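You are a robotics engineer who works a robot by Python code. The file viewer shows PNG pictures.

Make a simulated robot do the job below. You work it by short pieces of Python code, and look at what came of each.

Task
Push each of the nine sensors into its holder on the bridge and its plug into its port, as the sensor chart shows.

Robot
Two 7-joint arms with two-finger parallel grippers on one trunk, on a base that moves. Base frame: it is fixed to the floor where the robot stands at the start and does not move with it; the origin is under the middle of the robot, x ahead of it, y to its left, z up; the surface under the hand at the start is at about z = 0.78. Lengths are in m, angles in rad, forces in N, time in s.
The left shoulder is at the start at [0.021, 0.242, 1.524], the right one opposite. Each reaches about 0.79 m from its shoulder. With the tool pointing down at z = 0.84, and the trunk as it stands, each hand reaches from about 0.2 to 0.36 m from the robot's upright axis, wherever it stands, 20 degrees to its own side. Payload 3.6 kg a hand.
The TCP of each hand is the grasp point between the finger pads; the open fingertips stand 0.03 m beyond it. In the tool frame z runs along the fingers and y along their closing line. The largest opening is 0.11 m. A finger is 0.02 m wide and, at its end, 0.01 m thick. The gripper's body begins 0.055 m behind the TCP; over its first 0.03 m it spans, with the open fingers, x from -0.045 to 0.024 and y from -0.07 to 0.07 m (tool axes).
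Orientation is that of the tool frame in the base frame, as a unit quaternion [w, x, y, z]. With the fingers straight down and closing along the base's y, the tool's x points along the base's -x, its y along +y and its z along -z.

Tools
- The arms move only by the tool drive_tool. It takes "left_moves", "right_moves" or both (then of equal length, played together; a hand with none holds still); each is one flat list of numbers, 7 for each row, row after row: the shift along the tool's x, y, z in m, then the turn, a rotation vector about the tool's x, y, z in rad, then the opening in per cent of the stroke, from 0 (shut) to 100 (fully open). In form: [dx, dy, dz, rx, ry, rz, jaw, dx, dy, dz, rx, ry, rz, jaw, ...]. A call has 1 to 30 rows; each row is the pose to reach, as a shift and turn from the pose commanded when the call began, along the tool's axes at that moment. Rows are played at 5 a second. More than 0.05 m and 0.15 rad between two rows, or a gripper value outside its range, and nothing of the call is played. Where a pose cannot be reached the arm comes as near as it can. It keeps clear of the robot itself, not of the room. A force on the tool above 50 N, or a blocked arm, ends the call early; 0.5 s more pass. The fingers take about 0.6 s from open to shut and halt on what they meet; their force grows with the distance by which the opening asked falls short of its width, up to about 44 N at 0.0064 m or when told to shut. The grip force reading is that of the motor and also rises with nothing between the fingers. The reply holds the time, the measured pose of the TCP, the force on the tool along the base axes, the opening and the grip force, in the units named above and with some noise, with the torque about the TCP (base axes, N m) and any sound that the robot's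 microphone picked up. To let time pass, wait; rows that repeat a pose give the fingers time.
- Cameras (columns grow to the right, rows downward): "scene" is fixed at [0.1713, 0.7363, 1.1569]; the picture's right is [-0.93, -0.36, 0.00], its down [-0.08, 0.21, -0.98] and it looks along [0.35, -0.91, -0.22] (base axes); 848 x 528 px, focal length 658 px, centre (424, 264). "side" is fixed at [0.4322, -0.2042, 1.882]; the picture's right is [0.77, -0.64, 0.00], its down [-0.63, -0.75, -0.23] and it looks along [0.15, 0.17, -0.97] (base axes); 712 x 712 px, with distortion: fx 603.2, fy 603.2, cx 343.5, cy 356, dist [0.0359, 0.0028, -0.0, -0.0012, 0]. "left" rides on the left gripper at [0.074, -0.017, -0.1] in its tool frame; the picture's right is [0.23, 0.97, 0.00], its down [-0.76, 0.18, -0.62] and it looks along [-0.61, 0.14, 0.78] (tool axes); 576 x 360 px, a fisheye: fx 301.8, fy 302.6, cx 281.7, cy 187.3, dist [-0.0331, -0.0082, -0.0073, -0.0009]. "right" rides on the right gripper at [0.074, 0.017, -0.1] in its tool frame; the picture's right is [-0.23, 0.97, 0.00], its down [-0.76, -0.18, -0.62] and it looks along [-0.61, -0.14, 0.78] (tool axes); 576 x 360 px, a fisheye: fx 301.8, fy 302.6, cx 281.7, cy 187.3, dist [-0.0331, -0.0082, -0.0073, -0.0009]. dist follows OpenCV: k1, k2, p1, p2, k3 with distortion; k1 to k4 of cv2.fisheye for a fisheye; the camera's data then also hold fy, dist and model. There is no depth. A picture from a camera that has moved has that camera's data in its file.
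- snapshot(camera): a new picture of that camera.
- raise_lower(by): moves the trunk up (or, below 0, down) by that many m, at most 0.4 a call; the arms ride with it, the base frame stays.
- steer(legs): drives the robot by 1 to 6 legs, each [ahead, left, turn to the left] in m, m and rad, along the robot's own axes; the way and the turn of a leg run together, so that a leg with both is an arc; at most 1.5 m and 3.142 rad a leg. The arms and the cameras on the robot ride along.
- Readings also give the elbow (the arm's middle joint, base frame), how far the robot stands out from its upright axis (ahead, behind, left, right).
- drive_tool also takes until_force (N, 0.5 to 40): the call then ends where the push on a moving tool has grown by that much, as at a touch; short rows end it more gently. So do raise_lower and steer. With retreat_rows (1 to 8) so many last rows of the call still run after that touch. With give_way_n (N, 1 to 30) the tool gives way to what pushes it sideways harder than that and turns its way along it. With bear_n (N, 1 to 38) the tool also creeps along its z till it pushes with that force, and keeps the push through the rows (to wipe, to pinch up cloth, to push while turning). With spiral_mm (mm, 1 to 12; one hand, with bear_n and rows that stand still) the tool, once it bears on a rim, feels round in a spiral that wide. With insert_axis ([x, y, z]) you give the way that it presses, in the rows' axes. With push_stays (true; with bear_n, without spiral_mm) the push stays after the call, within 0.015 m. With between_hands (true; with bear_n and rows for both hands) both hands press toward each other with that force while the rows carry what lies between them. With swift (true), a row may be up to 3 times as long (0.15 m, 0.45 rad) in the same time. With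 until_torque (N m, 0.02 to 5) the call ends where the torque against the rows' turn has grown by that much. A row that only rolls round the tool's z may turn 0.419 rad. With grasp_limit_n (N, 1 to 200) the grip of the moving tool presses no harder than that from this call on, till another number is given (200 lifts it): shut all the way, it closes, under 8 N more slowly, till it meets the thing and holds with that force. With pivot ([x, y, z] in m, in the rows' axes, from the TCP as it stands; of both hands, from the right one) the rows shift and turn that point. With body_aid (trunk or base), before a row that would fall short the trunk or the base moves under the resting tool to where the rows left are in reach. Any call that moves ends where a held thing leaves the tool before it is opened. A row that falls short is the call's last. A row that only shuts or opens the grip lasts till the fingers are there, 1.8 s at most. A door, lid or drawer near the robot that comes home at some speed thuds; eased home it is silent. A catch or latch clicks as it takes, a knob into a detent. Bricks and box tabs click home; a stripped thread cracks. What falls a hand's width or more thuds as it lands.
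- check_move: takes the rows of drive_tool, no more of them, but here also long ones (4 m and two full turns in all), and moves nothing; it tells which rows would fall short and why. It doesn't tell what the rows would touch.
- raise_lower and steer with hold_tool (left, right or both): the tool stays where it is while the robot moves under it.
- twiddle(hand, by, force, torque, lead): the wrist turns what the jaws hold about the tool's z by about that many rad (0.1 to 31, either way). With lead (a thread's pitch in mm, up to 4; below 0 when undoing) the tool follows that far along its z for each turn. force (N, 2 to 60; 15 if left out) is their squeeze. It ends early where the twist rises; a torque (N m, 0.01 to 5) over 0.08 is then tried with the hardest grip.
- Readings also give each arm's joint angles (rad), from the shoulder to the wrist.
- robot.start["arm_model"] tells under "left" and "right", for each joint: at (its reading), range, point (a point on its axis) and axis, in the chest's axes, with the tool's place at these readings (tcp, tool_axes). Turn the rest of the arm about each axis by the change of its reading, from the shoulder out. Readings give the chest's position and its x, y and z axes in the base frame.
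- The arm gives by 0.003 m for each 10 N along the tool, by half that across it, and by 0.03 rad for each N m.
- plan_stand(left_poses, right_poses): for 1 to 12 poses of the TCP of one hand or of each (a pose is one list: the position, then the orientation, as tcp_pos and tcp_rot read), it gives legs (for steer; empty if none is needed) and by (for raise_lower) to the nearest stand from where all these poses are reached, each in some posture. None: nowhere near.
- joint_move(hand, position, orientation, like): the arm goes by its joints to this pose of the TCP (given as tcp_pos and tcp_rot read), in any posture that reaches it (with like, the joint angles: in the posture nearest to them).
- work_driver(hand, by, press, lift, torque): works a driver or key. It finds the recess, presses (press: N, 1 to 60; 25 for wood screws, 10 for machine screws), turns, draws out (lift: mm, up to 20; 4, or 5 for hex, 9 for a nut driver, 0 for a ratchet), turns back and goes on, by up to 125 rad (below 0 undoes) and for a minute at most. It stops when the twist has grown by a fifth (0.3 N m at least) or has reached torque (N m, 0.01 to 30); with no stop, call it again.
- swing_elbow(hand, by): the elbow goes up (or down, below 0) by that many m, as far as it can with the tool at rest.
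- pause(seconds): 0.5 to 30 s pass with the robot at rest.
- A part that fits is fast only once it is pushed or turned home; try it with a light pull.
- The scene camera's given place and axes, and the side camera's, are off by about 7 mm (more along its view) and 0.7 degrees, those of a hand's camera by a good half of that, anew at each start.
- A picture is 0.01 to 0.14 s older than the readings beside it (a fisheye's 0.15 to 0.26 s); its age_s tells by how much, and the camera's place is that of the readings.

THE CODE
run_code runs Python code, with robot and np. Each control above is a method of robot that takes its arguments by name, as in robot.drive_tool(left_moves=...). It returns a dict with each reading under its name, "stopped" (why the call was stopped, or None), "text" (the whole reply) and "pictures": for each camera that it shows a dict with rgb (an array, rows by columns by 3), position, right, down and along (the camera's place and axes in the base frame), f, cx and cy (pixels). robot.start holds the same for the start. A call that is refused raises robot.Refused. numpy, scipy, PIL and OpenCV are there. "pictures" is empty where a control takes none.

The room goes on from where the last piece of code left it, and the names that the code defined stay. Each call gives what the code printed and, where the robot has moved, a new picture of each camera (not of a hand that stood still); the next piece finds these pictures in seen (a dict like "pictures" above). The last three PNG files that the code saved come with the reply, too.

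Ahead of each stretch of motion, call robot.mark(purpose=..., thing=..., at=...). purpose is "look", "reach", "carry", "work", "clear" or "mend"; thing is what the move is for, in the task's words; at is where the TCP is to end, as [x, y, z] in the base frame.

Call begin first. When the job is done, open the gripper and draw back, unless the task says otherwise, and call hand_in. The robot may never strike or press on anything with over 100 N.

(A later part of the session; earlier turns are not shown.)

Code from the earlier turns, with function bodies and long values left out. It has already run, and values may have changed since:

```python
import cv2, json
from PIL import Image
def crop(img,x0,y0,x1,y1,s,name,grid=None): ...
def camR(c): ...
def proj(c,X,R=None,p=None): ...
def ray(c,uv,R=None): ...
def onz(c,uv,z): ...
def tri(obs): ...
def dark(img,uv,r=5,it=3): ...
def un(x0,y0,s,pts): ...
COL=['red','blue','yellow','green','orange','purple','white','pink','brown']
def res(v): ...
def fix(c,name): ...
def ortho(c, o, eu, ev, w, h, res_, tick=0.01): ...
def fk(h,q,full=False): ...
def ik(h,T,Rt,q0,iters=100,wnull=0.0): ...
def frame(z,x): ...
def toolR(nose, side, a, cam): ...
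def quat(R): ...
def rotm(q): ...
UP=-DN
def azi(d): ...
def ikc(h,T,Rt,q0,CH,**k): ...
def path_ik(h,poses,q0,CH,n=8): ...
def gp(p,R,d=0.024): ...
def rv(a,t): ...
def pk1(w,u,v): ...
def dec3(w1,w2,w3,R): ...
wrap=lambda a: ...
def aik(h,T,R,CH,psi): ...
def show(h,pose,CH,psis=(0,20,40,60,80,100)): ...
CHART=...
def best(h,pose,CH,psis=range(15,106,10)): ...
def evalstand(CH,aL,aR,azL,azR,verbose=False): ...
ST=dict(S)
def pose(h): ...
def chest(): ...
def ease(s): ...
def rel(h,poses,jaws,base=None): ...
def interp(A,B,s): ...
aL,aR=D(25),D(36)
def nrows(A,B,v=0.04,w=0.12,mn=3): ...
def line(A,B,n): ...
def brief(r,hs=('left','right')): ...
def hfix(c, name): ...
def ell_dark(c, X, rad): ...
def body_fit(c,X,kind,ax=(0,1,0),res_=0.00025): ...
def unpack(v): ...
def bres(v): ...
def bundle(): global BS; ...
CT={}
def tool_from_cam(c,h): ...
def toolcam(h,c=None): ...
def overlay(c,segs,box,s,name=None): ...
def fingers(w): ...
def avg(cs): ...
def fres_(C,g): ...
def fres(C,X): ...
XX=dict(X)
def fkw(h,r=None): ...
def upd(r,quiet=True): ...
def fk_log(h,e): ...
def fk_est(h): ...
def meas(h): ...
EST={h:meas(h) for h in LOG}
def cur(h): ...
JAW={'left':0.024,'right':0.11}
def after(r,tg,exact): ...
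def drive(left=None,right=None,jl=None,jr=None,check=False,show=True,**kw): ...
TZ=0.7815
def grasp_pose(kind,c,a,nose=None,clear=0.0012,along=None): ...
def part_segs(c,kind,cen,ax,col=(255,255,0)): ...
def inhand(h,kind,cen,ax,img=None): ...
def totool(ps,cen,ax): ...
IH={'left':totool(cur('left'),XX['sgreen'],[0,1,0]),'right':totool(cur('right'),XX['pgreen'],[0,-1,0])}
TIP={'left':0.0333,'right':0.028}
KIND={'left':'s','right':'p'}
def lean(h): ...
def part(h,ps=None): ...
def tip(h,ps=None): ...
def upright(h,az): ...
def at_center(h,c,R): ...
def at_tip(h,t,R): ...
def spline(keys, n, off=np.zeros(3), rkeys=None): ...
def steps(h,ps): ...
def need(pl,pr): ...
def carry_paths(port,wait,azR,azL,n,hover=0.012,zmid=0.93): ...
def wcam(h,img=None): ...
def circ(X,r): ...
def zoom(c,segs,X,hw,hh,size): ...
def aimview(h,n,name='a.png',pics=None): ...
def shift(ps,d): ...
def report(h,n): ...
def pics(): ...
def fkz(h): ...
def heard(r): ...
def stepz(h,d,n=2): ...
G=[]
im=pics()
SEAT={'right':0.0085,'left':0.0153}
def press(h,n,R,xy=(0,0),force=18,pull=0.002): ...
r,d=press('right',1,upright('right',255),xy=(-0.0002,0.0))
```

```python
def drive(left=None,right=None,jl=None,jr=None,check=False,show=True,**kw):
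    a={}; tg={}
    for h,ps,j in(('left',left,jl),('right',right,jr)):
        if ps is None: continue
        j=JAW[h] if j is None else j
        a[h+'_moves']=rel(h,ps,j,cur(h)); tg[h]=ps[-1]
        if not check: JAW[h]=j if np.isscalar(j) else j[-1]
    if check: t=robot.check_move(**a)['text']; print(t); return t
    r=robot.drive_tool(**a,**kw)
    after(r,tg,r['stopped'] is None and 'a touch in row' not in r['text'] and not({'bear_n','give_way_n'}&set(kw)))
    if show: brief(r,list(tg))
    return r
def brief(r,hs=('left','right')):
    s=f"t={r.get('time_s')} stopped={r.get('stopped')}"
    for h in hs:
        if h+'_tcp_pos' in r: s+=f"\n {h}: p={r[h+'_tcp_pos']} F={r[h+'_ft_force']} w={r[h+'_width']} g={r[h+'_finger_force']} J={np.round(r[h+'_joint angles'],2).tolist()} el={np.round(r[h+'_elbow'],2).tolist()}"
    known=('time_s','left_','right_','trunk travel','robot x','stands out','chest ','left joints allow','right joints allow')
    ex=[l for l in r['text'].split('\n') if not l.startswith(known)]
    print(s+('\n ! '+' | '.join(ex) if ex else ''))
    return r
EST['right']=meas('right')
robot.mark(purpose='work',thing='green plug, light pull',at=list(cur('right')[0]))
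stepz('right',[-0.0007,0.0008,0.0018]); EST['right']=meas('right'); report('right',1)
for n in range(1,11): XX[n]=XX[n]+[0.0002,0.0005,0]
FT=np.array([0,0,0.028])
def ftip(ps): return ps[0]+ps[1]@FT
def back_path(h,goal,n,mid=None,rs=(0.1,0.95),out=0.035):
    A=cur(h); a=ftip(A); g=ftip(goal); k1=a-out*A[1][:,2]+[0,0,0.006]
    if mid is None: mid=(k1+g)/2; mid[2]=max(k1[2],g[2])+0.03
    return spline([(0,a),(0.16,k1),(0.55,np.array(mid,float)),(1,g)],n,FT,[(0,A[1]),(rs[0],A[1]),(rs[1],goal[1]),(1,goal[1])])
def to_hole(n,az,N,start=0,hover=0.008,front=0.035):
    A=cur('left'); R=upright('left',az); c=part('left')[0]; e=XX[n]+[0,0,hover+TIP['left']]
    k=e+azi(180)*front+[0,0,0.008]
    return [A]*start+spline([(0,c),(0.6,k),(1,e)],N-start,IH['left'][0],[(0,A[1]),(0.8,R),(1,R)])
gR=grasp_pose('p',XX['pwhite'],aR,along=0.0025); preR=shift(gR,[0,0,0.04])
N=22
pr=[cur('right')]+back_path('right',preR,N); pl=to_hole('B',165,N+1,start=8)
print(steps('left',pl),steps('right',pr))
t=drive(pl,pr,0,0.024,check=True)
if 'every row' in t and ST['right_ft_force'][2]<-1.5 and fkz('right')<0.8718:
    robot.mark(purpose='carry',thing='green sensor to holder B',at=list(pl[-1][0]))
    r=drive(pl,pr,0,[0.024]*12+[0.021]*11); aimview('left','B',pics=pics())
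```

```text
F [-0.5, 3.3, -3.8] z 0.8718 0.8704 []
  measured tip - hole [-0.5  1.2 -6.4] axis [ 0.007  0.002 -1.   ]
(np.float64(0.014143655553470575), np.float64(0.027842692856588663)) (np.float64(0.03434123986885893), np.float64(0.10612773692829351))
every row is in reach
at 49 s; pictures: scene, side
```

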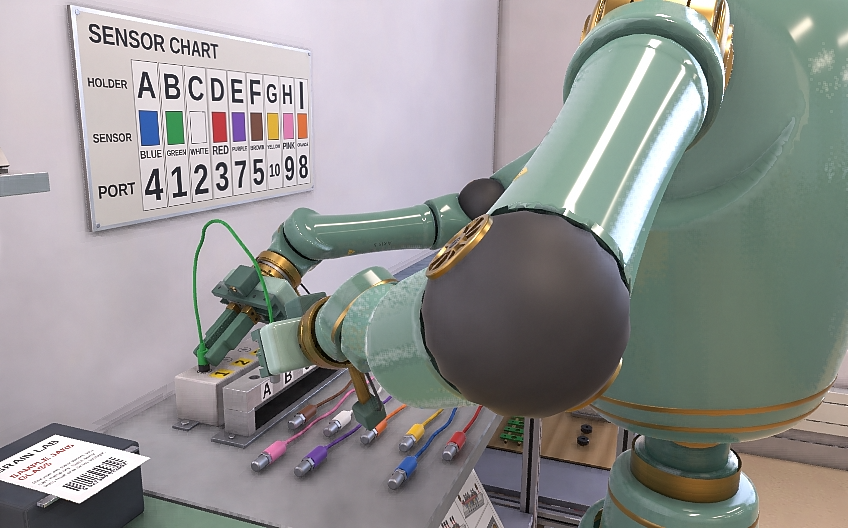

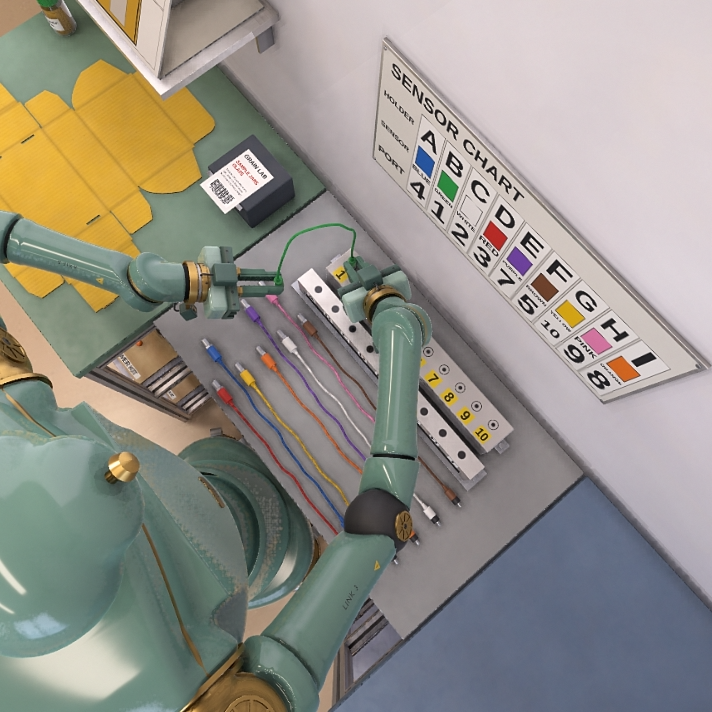

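```python
g=robot.snapshot(camera='right')['pictures']['right']; s_=robot.snapshot(camera='scene')['pictures']['scene']
Image.fromarray(np.hstack([overlay(x,[],(265,95,315,150),6) for x in (g,G[0],G[1])]+[overlay(s_,[],(188,345,218,378),10)])).save('a.png')
```

```text
at 49 s; pictures: a.png
```

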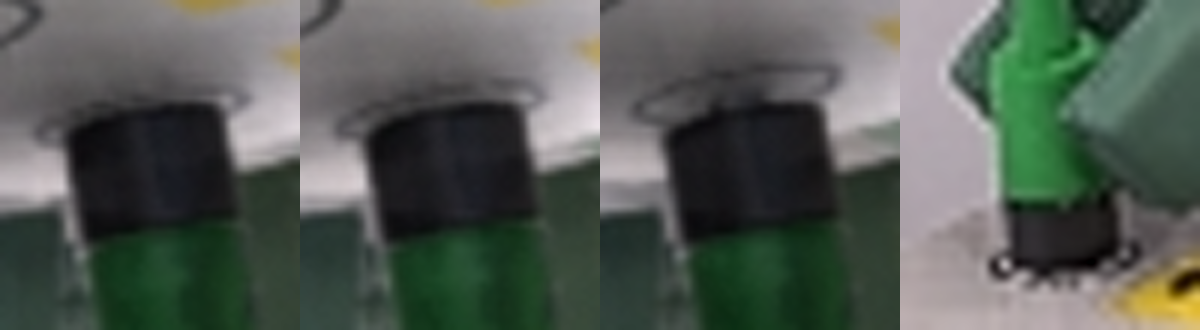

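```python
robot.mark(purpose='carry',thing='green sensor to holder B',at=list(pl[-1][0]))
r=drive(pl,pr,0,[0.024]*12+[0.021]*11); aimview('left','B',pics=pics())
```

```text
t=54.8 stopped=None
 left: p=[0.6074, 0.0595, 0.892] F=[-0.5, 0.0, 0.3] w=0.0142 g=43.7 J=[0.38, 0.65, -0.89, 2.13, 0.02, -1.1, 1.3] el=[0.28, 0.34, 0.95]
 right: p=[0.5305, -0.3123, 0.8545] F=[0.7, -0.7, -0.1] w=0.0214 g=0.1 J=[1.45, 0.56, -1.92, 1.87, 1.94, -2.28, 0.68] el=[0.46, -0.46, 1.13]
tip - hole [-0.2 -0.   8. ] axis [ 7.e-04 -1.e-04 -1.e+00]
at 55 s; pictures: scene, right, left, side, a.png
```

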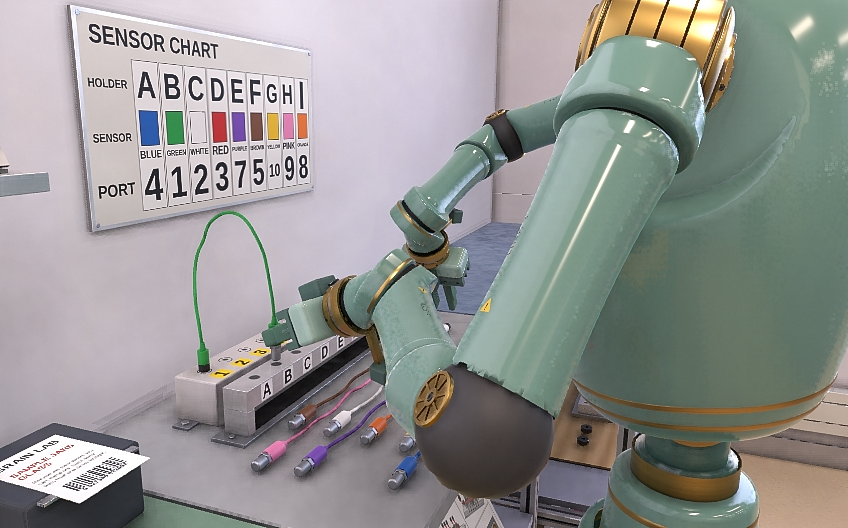

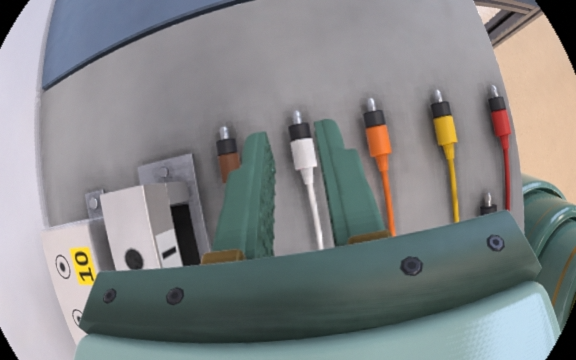

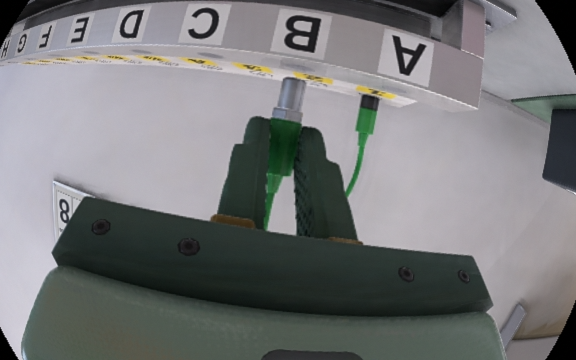

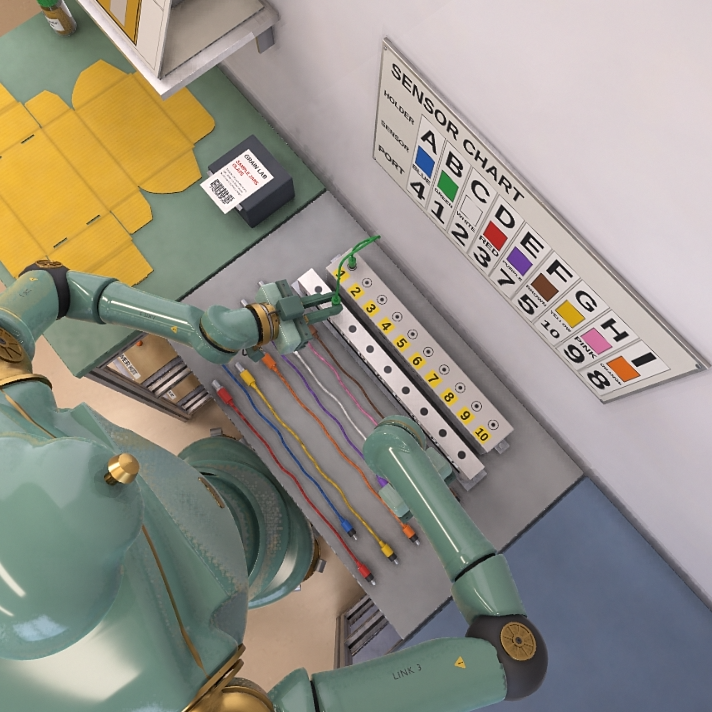

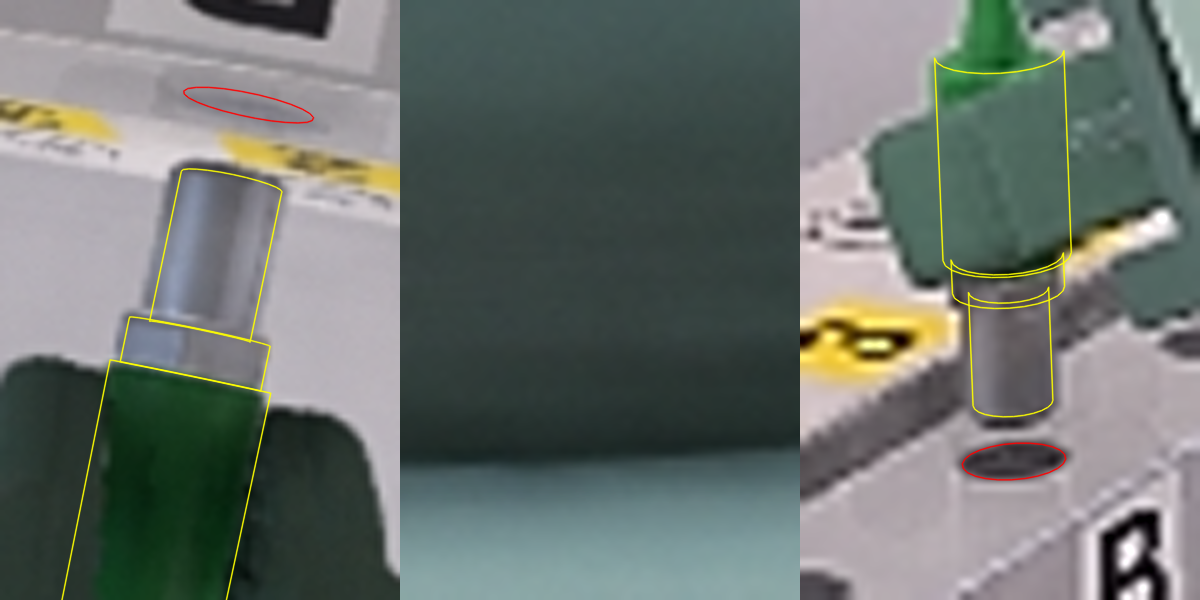

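```python
robot.mark(purpose='work',thing='green sensor into holder B',at=list(cur('left')[0]+[0,0,-0.023]))
r,d=press('left','B',upright('left',165),pull=0.003)
aimview('left','B',pics=pics())
```

```text
press left B: t=57.7 stop=None F=[-1.2, 1.4, -3.0] T=[0.08, 0.08, 0.04] w=0.0142 tip-hole=[ -1.3   1.4 -14.5] ['heard: snap']
tip - hole [ -1.3   1.4 -14.5] axis [-0.0065  0.0046 -1.    ]
at 58 s; pictures: scene, left, side, a.png
```

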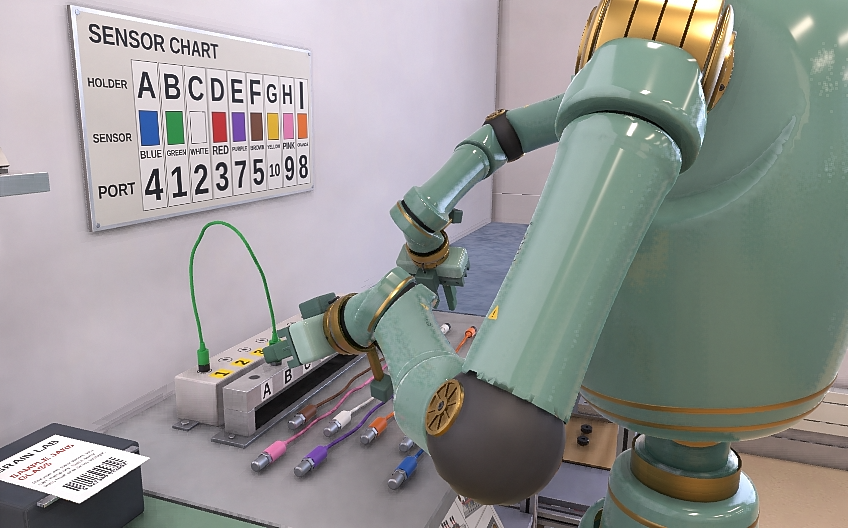

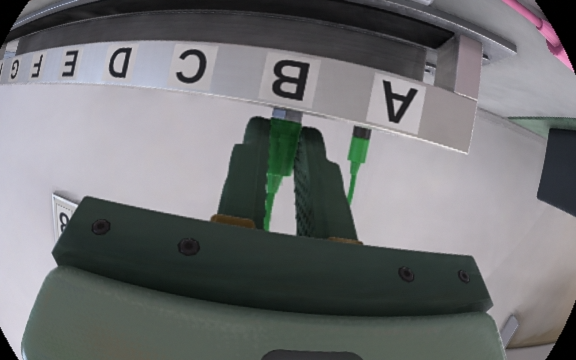

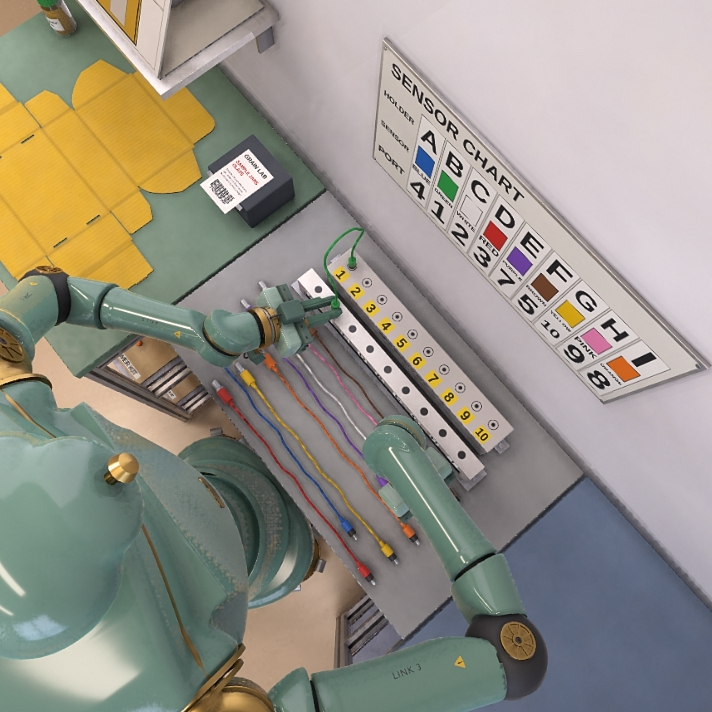

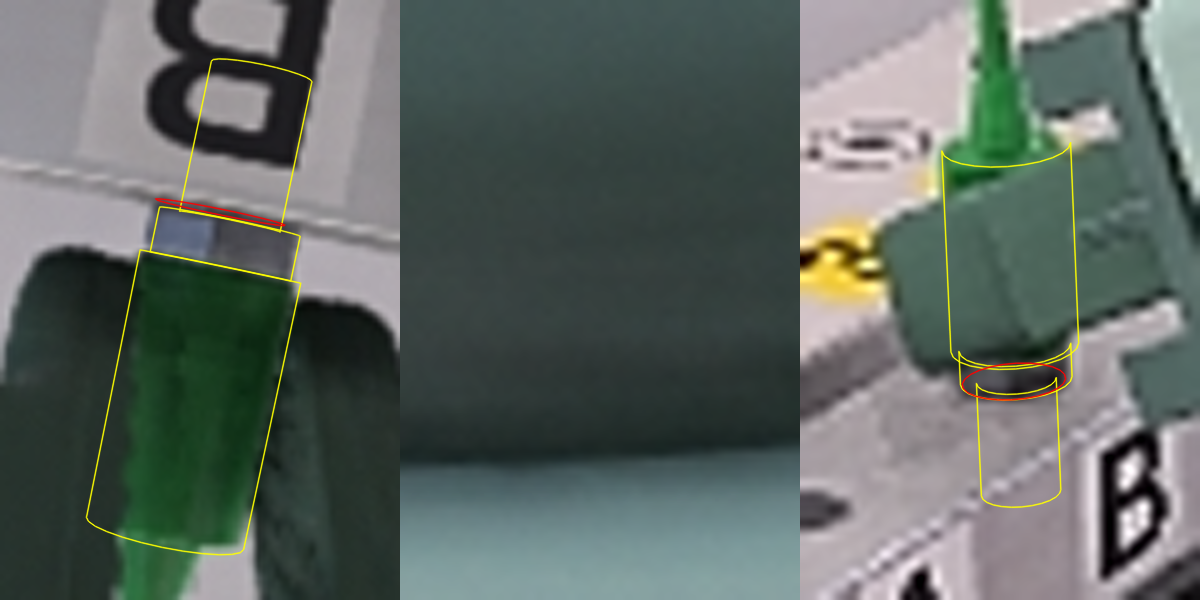

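```python
def boxpts(x,y,z,st=0.006):
    g=[np.linspace(a,b,max(2,int(np.ceil((b-a)/st))+1)) for a,b in(x,y,z)]
    Pp=np.array(np.meshgrid(*g,indexing='ij')).reshape(3,-1).T
    m=np.zeros(len(Pp),bool)
    for i,(a,b) in enumerate((x,y,z)): m|=np.isclose(Pp[:,i],a)|np.isclose(Pp[:,i],b)
    return Pp[m]
def sph(c,r,n=150):
    i=np.arange(n)+.5; ph=np.arccos(1-2*i/n); th=np.pi*(1+5**.5)*i
    return np.array(c)+r*np.c_[np.cos(th)*np.sin(ph),np.sin(th)*np.sin(ph),np.cos(ph)]
def handpts(h,w):
    f=[]
    for s in(1,-1):
        f+=[boxpts((-.01,.01),sorted((s*w/2,s*(w/2+.01))),(0.002,.03),.005),boxpts((-.01,.01),sorted((s*w/2,s*(w/2+.015))),(-.055,.002))]
    cam=boxpts((-.014,.014),(-.014,.014),(-.026,.002))@CT[h][1].T+CT[h][0]
    return {'fingers':np.vstack(f),'body':np.vstack([boxpts((-.024,.024),(-.056,.056),(-.1,-.057)),boxpts((-.045,-.024),(-.022,.022),(-.095,-.06))]),'cam':cam,'wrist':np.vstack([sph((0,0,-.125),.036),sph((0,0,-.19),.06)])}
BOXES={'bridge':((0.614,0.648),(-0.325,0.144),(0.7,0.8426)),'box':((0.670,0.733),(-0.309,0.127),(0.7,0.8385)),'table':((0.36,0.8),(-1,1),(0.7,TZ)),'wall':((0.795,1.0),(-1,1),(0.7,2))}
DONE=[]; INP=[]
def arch(hn,pn,n=40):
    a=XX[hn]+[0,0,0.04]; b=XX[pn]+[0,0,0.037]; d=np.linalg.norm((b-a)[:2]); H=0.5*np.sqrt(0.35**2-(1.0*d)**2)*0.93
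    t=np.linspace(0,np.pi,n); s=(1-np.cos(t))/2
    return a+(b-a)*s[:,None]+np.outer(H*np.sin(t)**0.8,UP)
def obst():
    o={}
    for col,hn,pn in DONE:
        o['sens '+col]=(np.array([XX[hn]+[0,0,z] for z in np.arange(0.004,0.04,0.003)]),0.008); o['plug '+col]=(np.array([XX[pn]+[0,0,z] for z in np.arange(0.004,0.036,0.003)]),0.007); o['arch '+col]=(arch(hn,pn),0.002)
    for col in COL:
        if col not in [d[0] for d in DONE]+INP:
            o['lying s'+col]=(np.array([XX['s'+col]+[0,y,0] for y in np.arange(-0.014,0.033,0.004)]),0.008); o['lying p'+col]=(np.array([XX['p'+col]+[0,y,0] for y in np.arange(-0.026,0.01,0.004)]),0.007)
    return o
from scipy.spatial import cKDTree
def clear(h,ps,w,held=False,lim=0.012):
    ob=obst(); out={}; ws=[w]*len(ps) if np.isscalar(w) else w; cache={}
    for i,((p,R),w) in enumerate(zip(ps,ws)):
        if w not in cache:
            cache[w]=handpts(h,max(w,0.014))
            if held: cache[w]['part']=np.vstack([sph(IH[h][0]+IH[h][1]*s,r,20) for s,r in((0,.008),(.012,.007),(TIP[h]-.004,.004))])
        for k,pts in cache[w].items():
            W=p+pts@R.T; tr=cKDTree(W)
            for b,bb in BOXES.items():
                bb=np.array(bb); q=np.maximum(bb[:,0]-W,W-bb[:,1]); d=(np.linalg.norm(np.maximum(q,0),axis=1)+np.minimum(q.max(1),0)).min()
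                if d<out.get((k,b),(lim,))[0]: out[(k,b)]=(d,i)
            for b,(o,r) in ob.items():
                d=tr.query(o)[0].min()-r
                if d<out.get((k,b),(lim,))[0]: out[(k,b)]=(d,i)
    print(f' clear {h}:',', '.join(f'{k}/{b} {d*1000:.0f}mm@{i}' for (k,b),(d,i) in sorted(out.items(),key=lambda x:x[1][0])) or 'all free')
    return out
DONE.append(CHART[0])
def left_back(goal,N=18):
    A=cur('left'); a=ftip(A); g=ftip(goal); k1=a-0.04*A[1][:,2]+[0,0,0.006]
    mid=k1+(g-k1)*0.7; mid[0]=min(mid[0],0.545); mid[2]=0.872
    return [A]+spline([(0,a),(0.22,k1),(0.62,mid),(1,g)],N,FT,[(0,A[1]),(0.12,A[1]),(0.95,goal[1]),(1,goal[1])])
gL=grasp_pose('s',XX['swhite'],aL); preL=shift(gL,[0,0,0.04])
pl=left_back(preL,19); print(steps('left',pl)); jl=[0.026]*10+[0.021]*10
clear('left',pl,jl)
t=drive(pl,None,jl,check=True)
```

```text
(np.float64(0.009620452000244082), np.float64(0.1541660570263537))
 clear left: fingers/sens green 4mm@1, fingers/bridge 5mm@0
every row is in reach
at 58 s; pictures: scene, side
```

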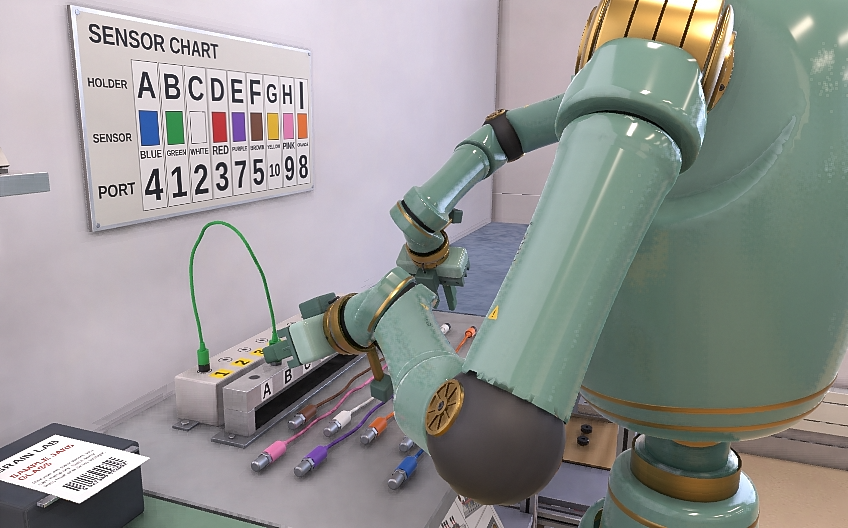

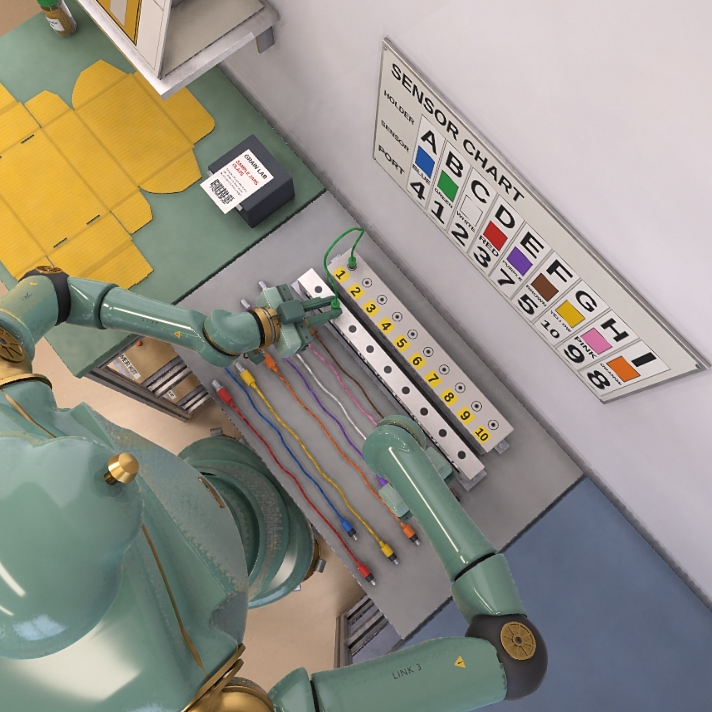

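```python
def fit_n(h,f,n0=10,w=0.14,v=0.045):
    for n in range(n0,30):
        ps=f(n); a,b=steps(h,ps)
        if a<v and b<w: return ps
    raise Exception('too long')
def look_parts(col,im=None,name='a.png',update=True):
    im=im or {h:robot.snapshot(camera=h)['pictures'][h] for h in('left','right')}; tl=[]
    for h in('left','right'):
        k=KIND[h]; c=wcam(h,im[h]); X=XX[k+col].copy(); ax=np.array([0,1. if k=='s' else -1,0])
        o=body_fit(c,X,k)
        if o is not None: print(h,'seen - expected',((o[3]-X)*1000).round(1),'area',round(o[1]))
        tl.append(zoom(c,part_segs(c,k,X,ax),X,60,60,600))
    Image.fromarray(np.hstack(tl)).save(name)
pl=fit_n('left',lambda n:left_back(preL,n)); n=len(pl)
robot.mark(purpose='reach',thing='white sensor',at=list(preL[0]))
r=drive(pl,None,[0.026]*(n//2)+[0.021]*(n-n//2))
look_parts('white')
```

```text
t=63.5 stopped=None
 left: p=[0.5295, 0.0581, 0.8553] F=[-0.6, 0.0, 0.2] w=0.0215 g=0.1 J=[1.24, 0.37, -1.6, 1.78, 1.99, -2.44, 0.8] el=[0.46, 0.26, 1.07]
left seen - expected [-1.   1.6  0. ] area 414
right seen - expected [-1.4  2.1  0. ] area 253
at 64 s; pictures: scene, left, side, a.png
```

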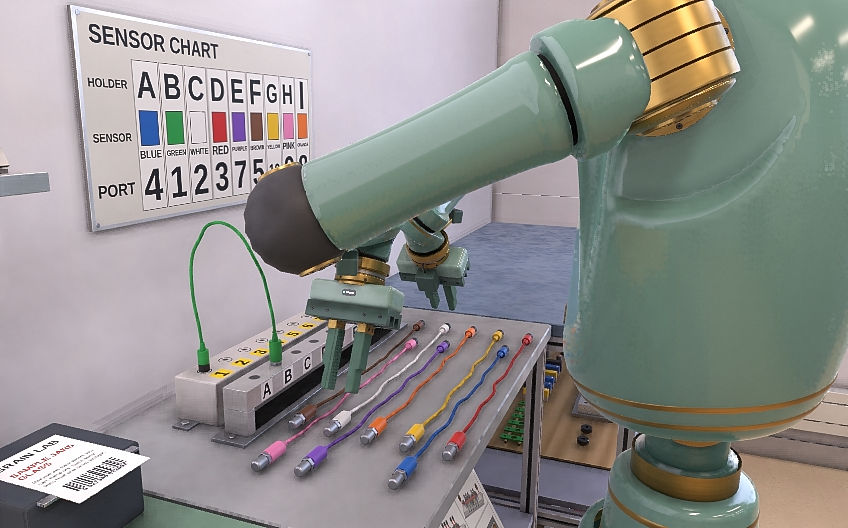

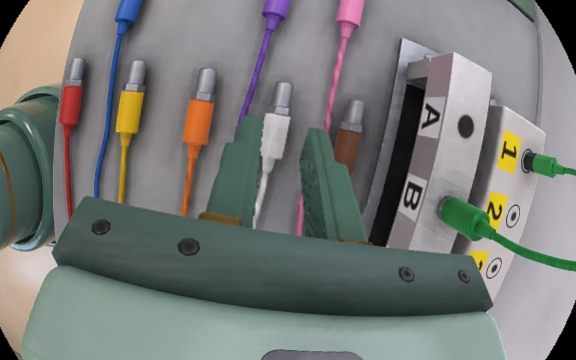

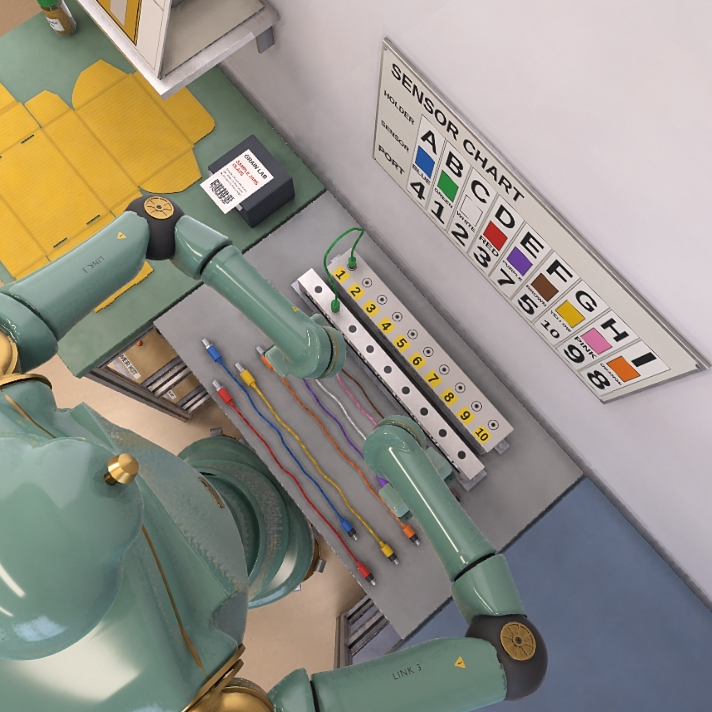

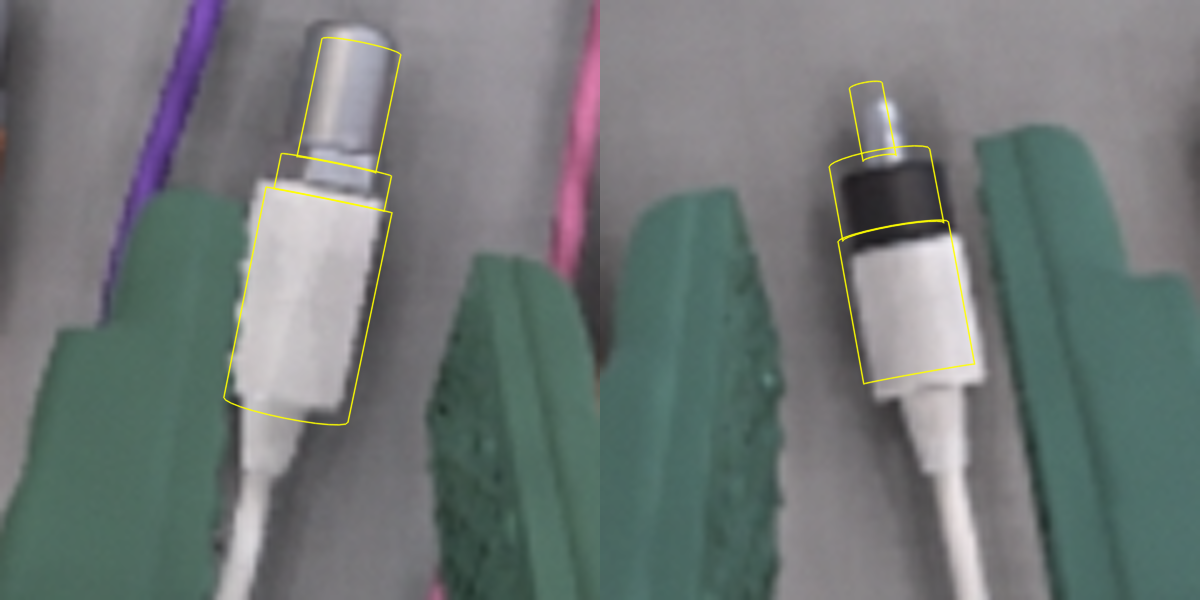

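```python
def grasp(col,dL=(0,0),dR=(0,0),wl=0.022,wr=0.021,hands=('left','right'),aL_=None,aR_=None,biasL=0.0,biasR=0.0,clearL=0.0012,clearR=0.0012):
    XX['s'+col]=XX['s'+col]+[dL[0],dL[1],0]; XX['p'+col]=XX['p'+col]+[dR[0],dR[1],0]
    g={'left':shift(grasp_pose('s',XX['s'+col],aL_ or aL,clear=clearL),[biasL,0,0]),'right':shift(grasp_pose('p',XX['p'+col],aR_ or aR,along=0.004,clear=clearR),[biasR,0,0])}
    ps={h:line(cur(h),g[h],5) for h in hands}
    for h in hands: ps[h]=ps[h]+[shift(g[h],[-(biasL if h=='left' else biasR),0,0])]*2
    INP[:]=[col]
    robot.mark(purpose='reach',thing=f'{col} sensor and its plug' if len(hands)==2 else f"{col} {'sensor' if hands[0]=='left' else 'plug'}",at=list(g[hands[0]][0]))
    r=drive(ps.get('left'),ps.get('right'),[wl]*6+[0],[wr]*6+[0])
    for h in hands:
        c,a=totool(cur(h),XX[KIND[h]+col],[0,1 if h=='left' else -1,0]); c[1]=0; a[1]=0; IH[h]=(c,a/np.linalg.norm(a))
    return r
def look_held(name='a.png',im=None):
    im=im or {h:robot.snapshot(camera=h)['pictures'][h] for h in IH}
    Image.fromarray(np.hstack([inhand(h,KIND[h],*IH[h],im[h]) for h in('left','right')])[60:640]).save(name)
def carry2(port,wait,azR,azL,n,hover=0.010,zmid=0.915,zl=0.885,xm=0.5):
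    cL,cR=part('left')[0],part('right')[0]; RL,RR=cur('left')[1],cur('right')[1]
    RL1,RR1=upright('left',azL),upright('right',azR)
    e=XX[port]+[0,0,hover+TIP['right']]; wait=np.array(wait,float)
    m=cR+(e-cR)*[xm,0.42,0]; m[2]=zmid-0.005
    m2=cR+(e-cR)*[0.95,0.86,0]; m2[2]=max(e[2]+0.025,zmid-0.015)
    pr=spline([(0,cR),(0.14,cR+[0.002,0.012,0.045]),(0.48,m),(0.8,m2),(1,e)],n,IH['right'][0],[(0,RR),(0.08,RR),(0.88,RR1),(1,RR1)])
    ml=cL+(wait-cL)*[0.6,0.6,0]; ml[2]=zl
    pl=spline([(0,cL),(0.14,cL+[0.002,-0.008,0.04]),(0.48,ml),(1,wait)],n,IH['left'][0],[(0,RL),(0.07,RL),(1,RL1)])
    return pl,pr
def plan_carry(*a,**k):
    for n in range(14,31):
        pl,pr=carry2(*a,n,**k)
        if max(steps('left',pl)[1],steps('right',pr)[1])<0.135 and max(steps('left',pl)[0],steps('right',pr)[0])<0.042: break
    print('rows',n,'cable need',need([cur('left')],[cur('right')]).round(3),need(pl,pr).max().round(3))
    o={**clear('left',pl[2:],0.014,True),**clear('right',pr[2:],0.014,True)}
    print(' hands apart',round(apart(pl,pr),3))
    t=drive(pl,pr,check=True)
    return pl,pr,('every row' in t and min([v[0] for v in o.values()]+[1])>0.004)
def apart(pl,pr):
    a=np.vstack(list(handpts('left',0.02).values()))[::2]; b=np.vstack(list(handpts('right',0.02).values()))[::2]
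    return min(cKDTree(p+a@R.T).query(q+b@Q.T)[0].min() for (p,R),(q,Q) in zip(pl,pr))
r=grasp('white',(-0.001,0.0016),(-0.0014,0.0021),wl=0.021,biasL=0.001)
look_held()
pl,pr,ok=plan_carry(2,[0.565,0.005,0.895],255,160)
```

```text
t=66.1 stopped=None
 left: p=[0.5292, 0.0594, 0.8151] F=[-0.3, -1.6, -0.7] w=0.0142 g=43.7 J=[1.13, 0.36, -1.58, 1.7, 1.82, -2.38, 0.7] el=[0.45, 0.25, 1.04]
 right: p=[0.5301, -0.3108, 0.8123] F=[0.0, -0.3, 0.0] w=0.0124 g=44.2 J=[1.35, 0.53, -1.91, 1.77, 1.81, -2.22, 0.61] el=[0.46, -0.45, 1.09]
rows 19 cable need [0.35] 0.348
 clear left: all free
 clear right: part/box 10mm@16
 hands apart 0.062
every row is in reach
at 66 s; pictures: scene, right, left, side, a.png
```

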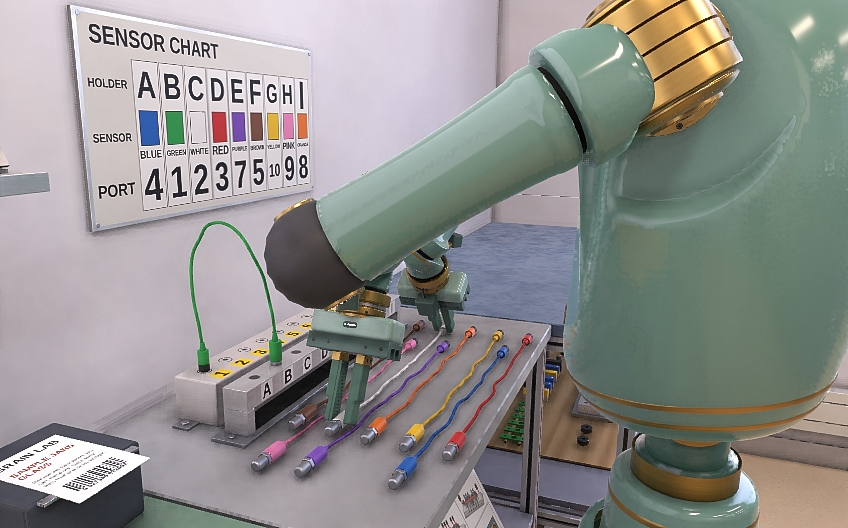

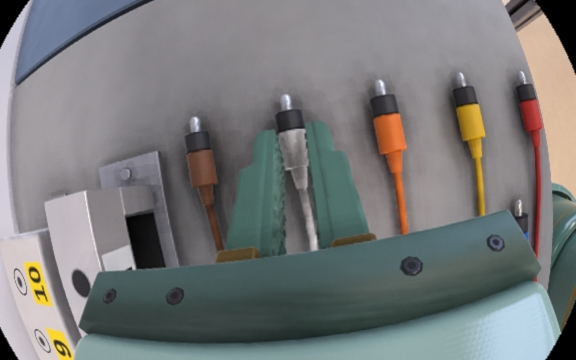

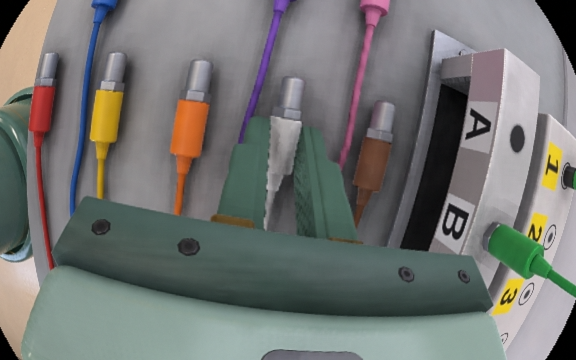

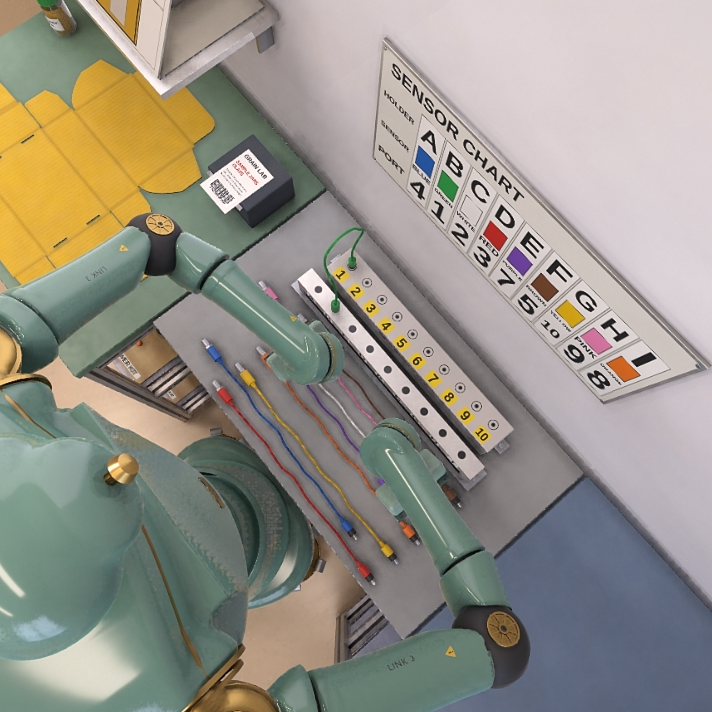

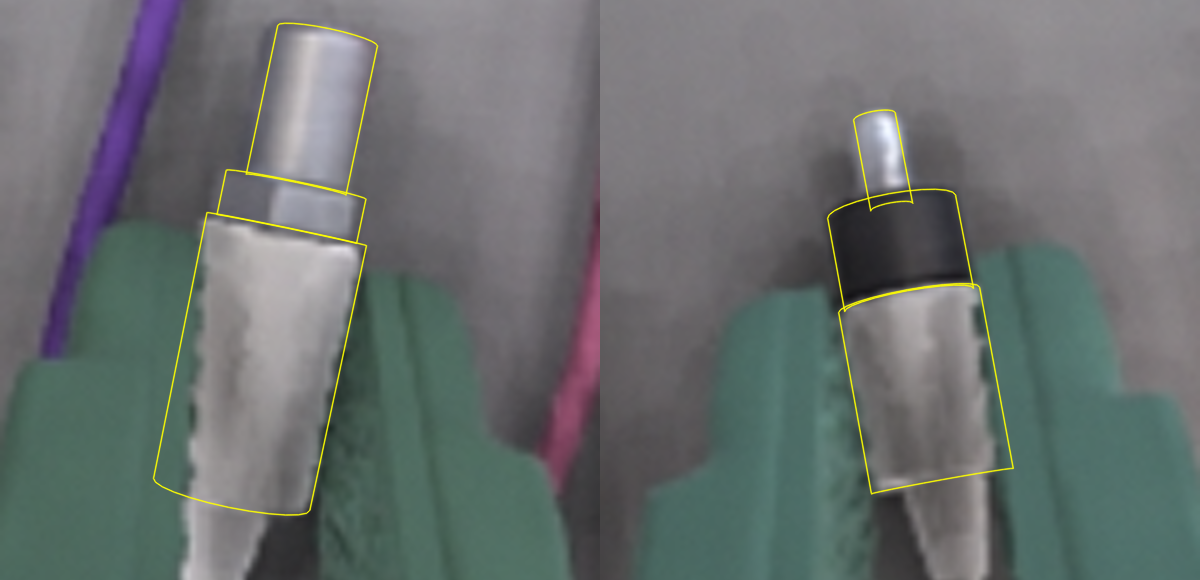

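```python
robot.mark(purpose='carry',thing='white plug to port 2',at=list(pr[-1][0]))
r=drive(pl,pr); aimview('right',2,pics=pics())
```

```text
t=70.4 stopped=None
 left: p=[0.5428, 0.0132, 0.9042] F=[-0.3, 0.3, 0.1] w=0.0142 g=43.7 J=[0.43, 0.67, -1.12, 2.29, -0.04, -1.28, 1.44] el=[0.28, 0.34, 0.95]
 right: p=[0.7001, 0.033, 0.8906] F=[0.1, 0.2, 0.3] w=0.0124 g=44.1 J=[1.02, 0.07, -1.04, 1.08, 1.58, -0.94, -0.49] el=[0.45, -0.31, 1.02]
tip - hole [-0.3  0.1 10.4] axis [ 1.0e-04 -1.4e-03 -1.0e+00]
at 70 s; pictures: scene, right, left, side, a.png
```

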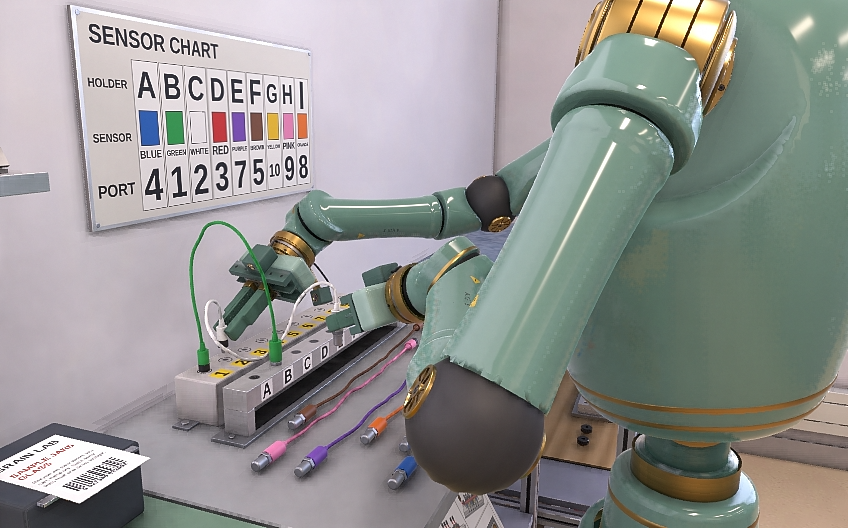

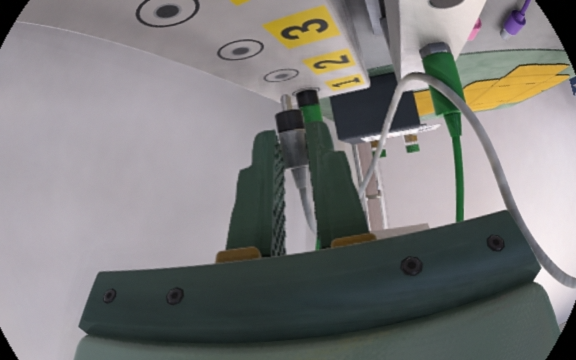

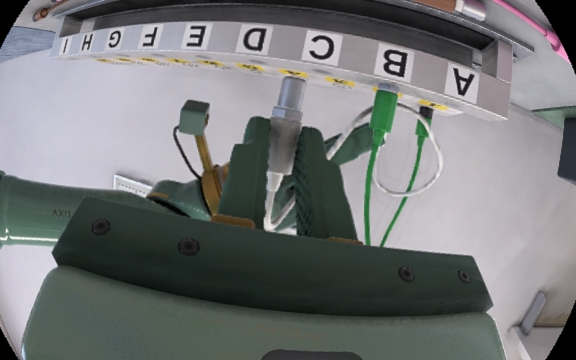

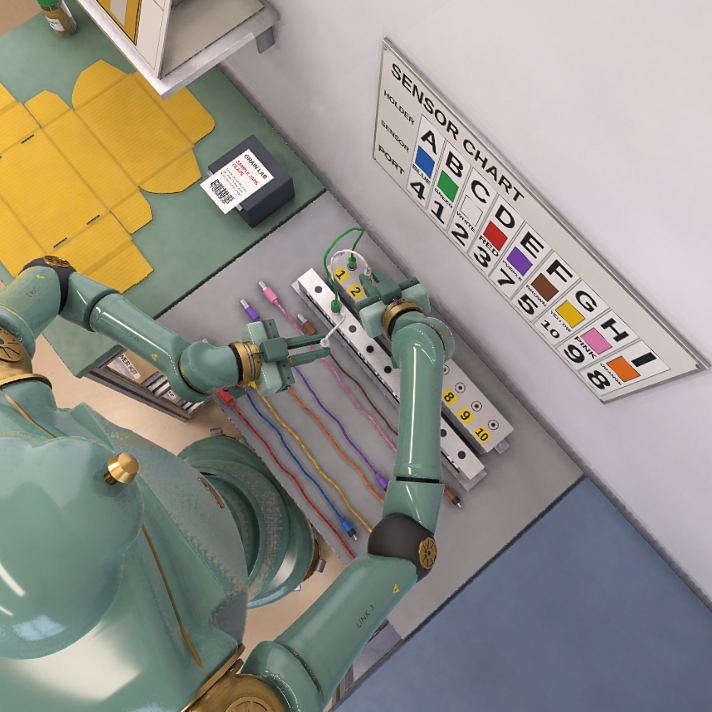

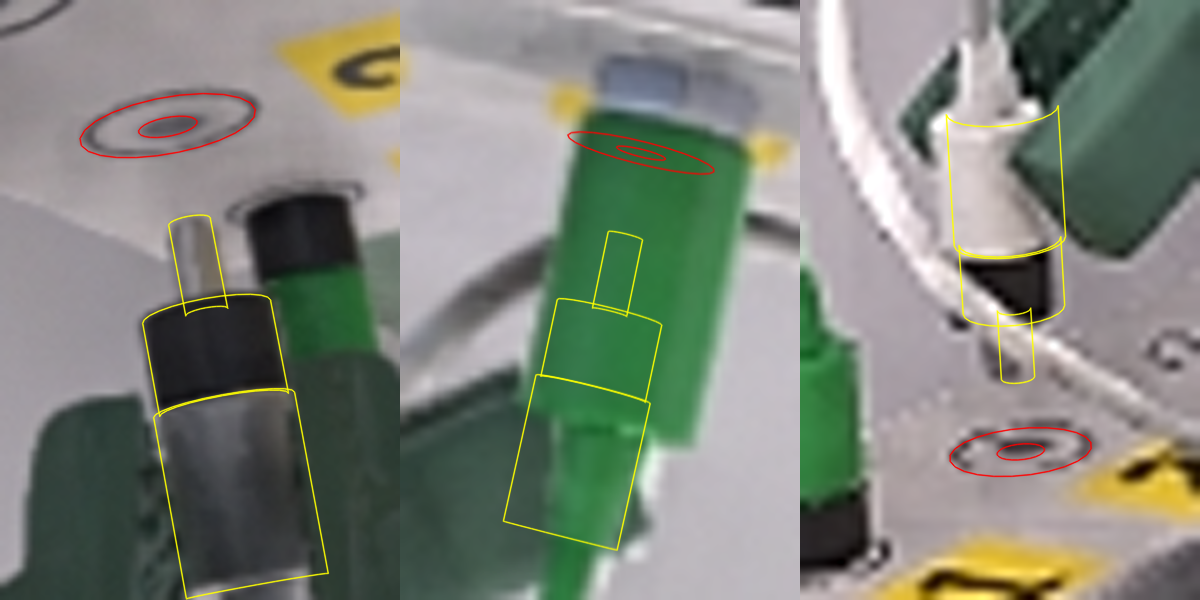

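```python
def snapavg(k,n=4):
    cs=[robot.snapshot(camera=k)['pictures'][k] for _ in range(n)]; c=dict(cs[0]); c['rgb']=avg(cs); return c
sc=fix(snapavg('scene'),'scene'); sd=fix(snapavg('side'),'side'); cen,ax=part('right')
def fsegs(h,w):
    p,R=cur(h); return [([p+R@np.array(q) for q in pts],col) for pts,col in fingers(w)]
tl=[zoom(sc,[],cen+[0,0,-.01],22,28,616),zoom(sc,part_segs(sc,'p',cen,ax)+fsegs('right',0.0125)+[(circ(XX[2],0.009),(255,0,0))],cen+[0,0,-.01],22,28,616)]
Image.fromarray(np.hstack(tl)).save('a.png')
print(IH['right'],cur('right')[0],meas('right')[0],tool_from_cam(seen['right'],'right')[0])
```

```text
(array([-0.00354775,  0.        ,  0.02818029]), array([0.80895271, 0.        , 0.58787372])) [0.70076975 0.0329444  0.8902428 ] [0.70029379 0.03318118 0.89103108] [0.70059971 0.0318789  0.88945908]
at 70 s; pictures: a.png
```

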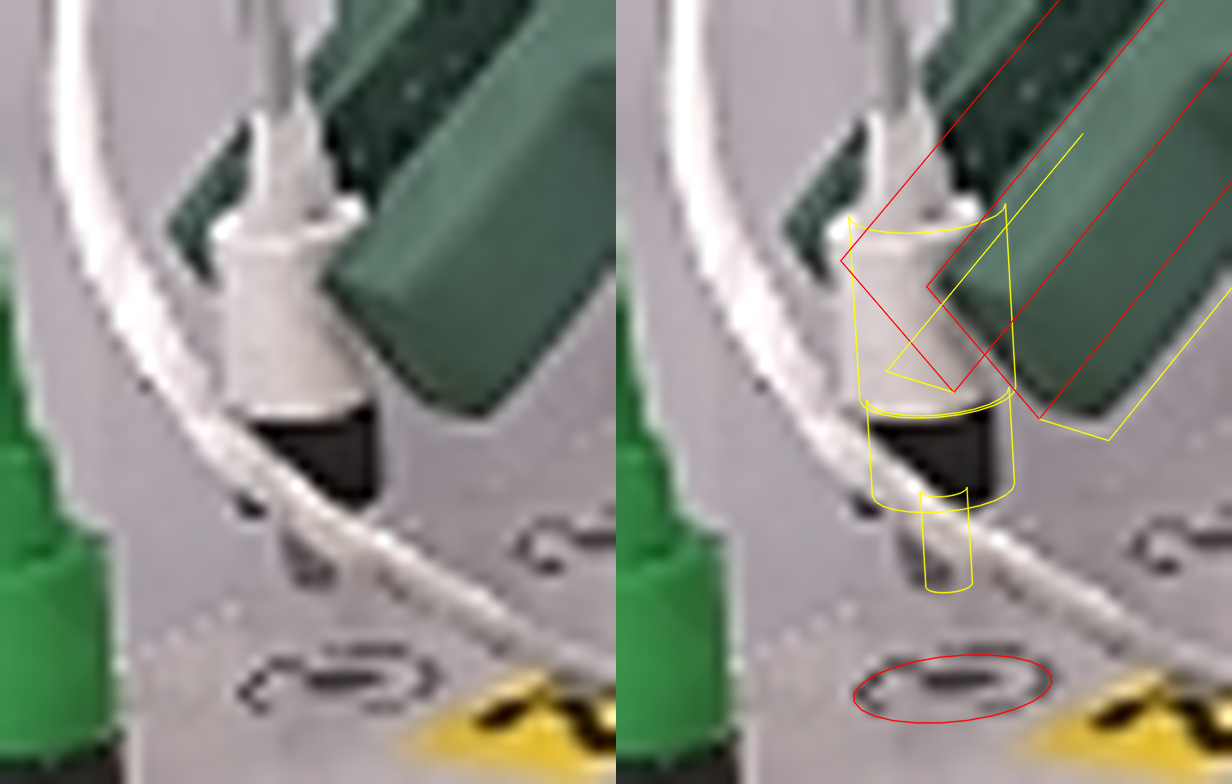

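```python
segs=part_segs(sd,'p',cen,ax)+[([cen-ax*0.019,cen+ax*0.028],(255,0,0))]+fsegs('right',0.0125)
rc=toolcam('right',snapavg('right'))
tl=[zoom(sd,[],cen,20,20,400),zoom(sd,segs,cen,20,20,400),cv2.resize(overlay(rc,part_segs(rc,'p',*IH['right']),(265,90,325,200),6),(218,400))]
Image.fromarray(np.hstack(tl)).save('a.png')
overlay(rc,part_segs(rc,'p',*IH['right']),(260,90,330,200),9,'b.png')
```

```text
at 70 s; pictures: a.png, b.png
```

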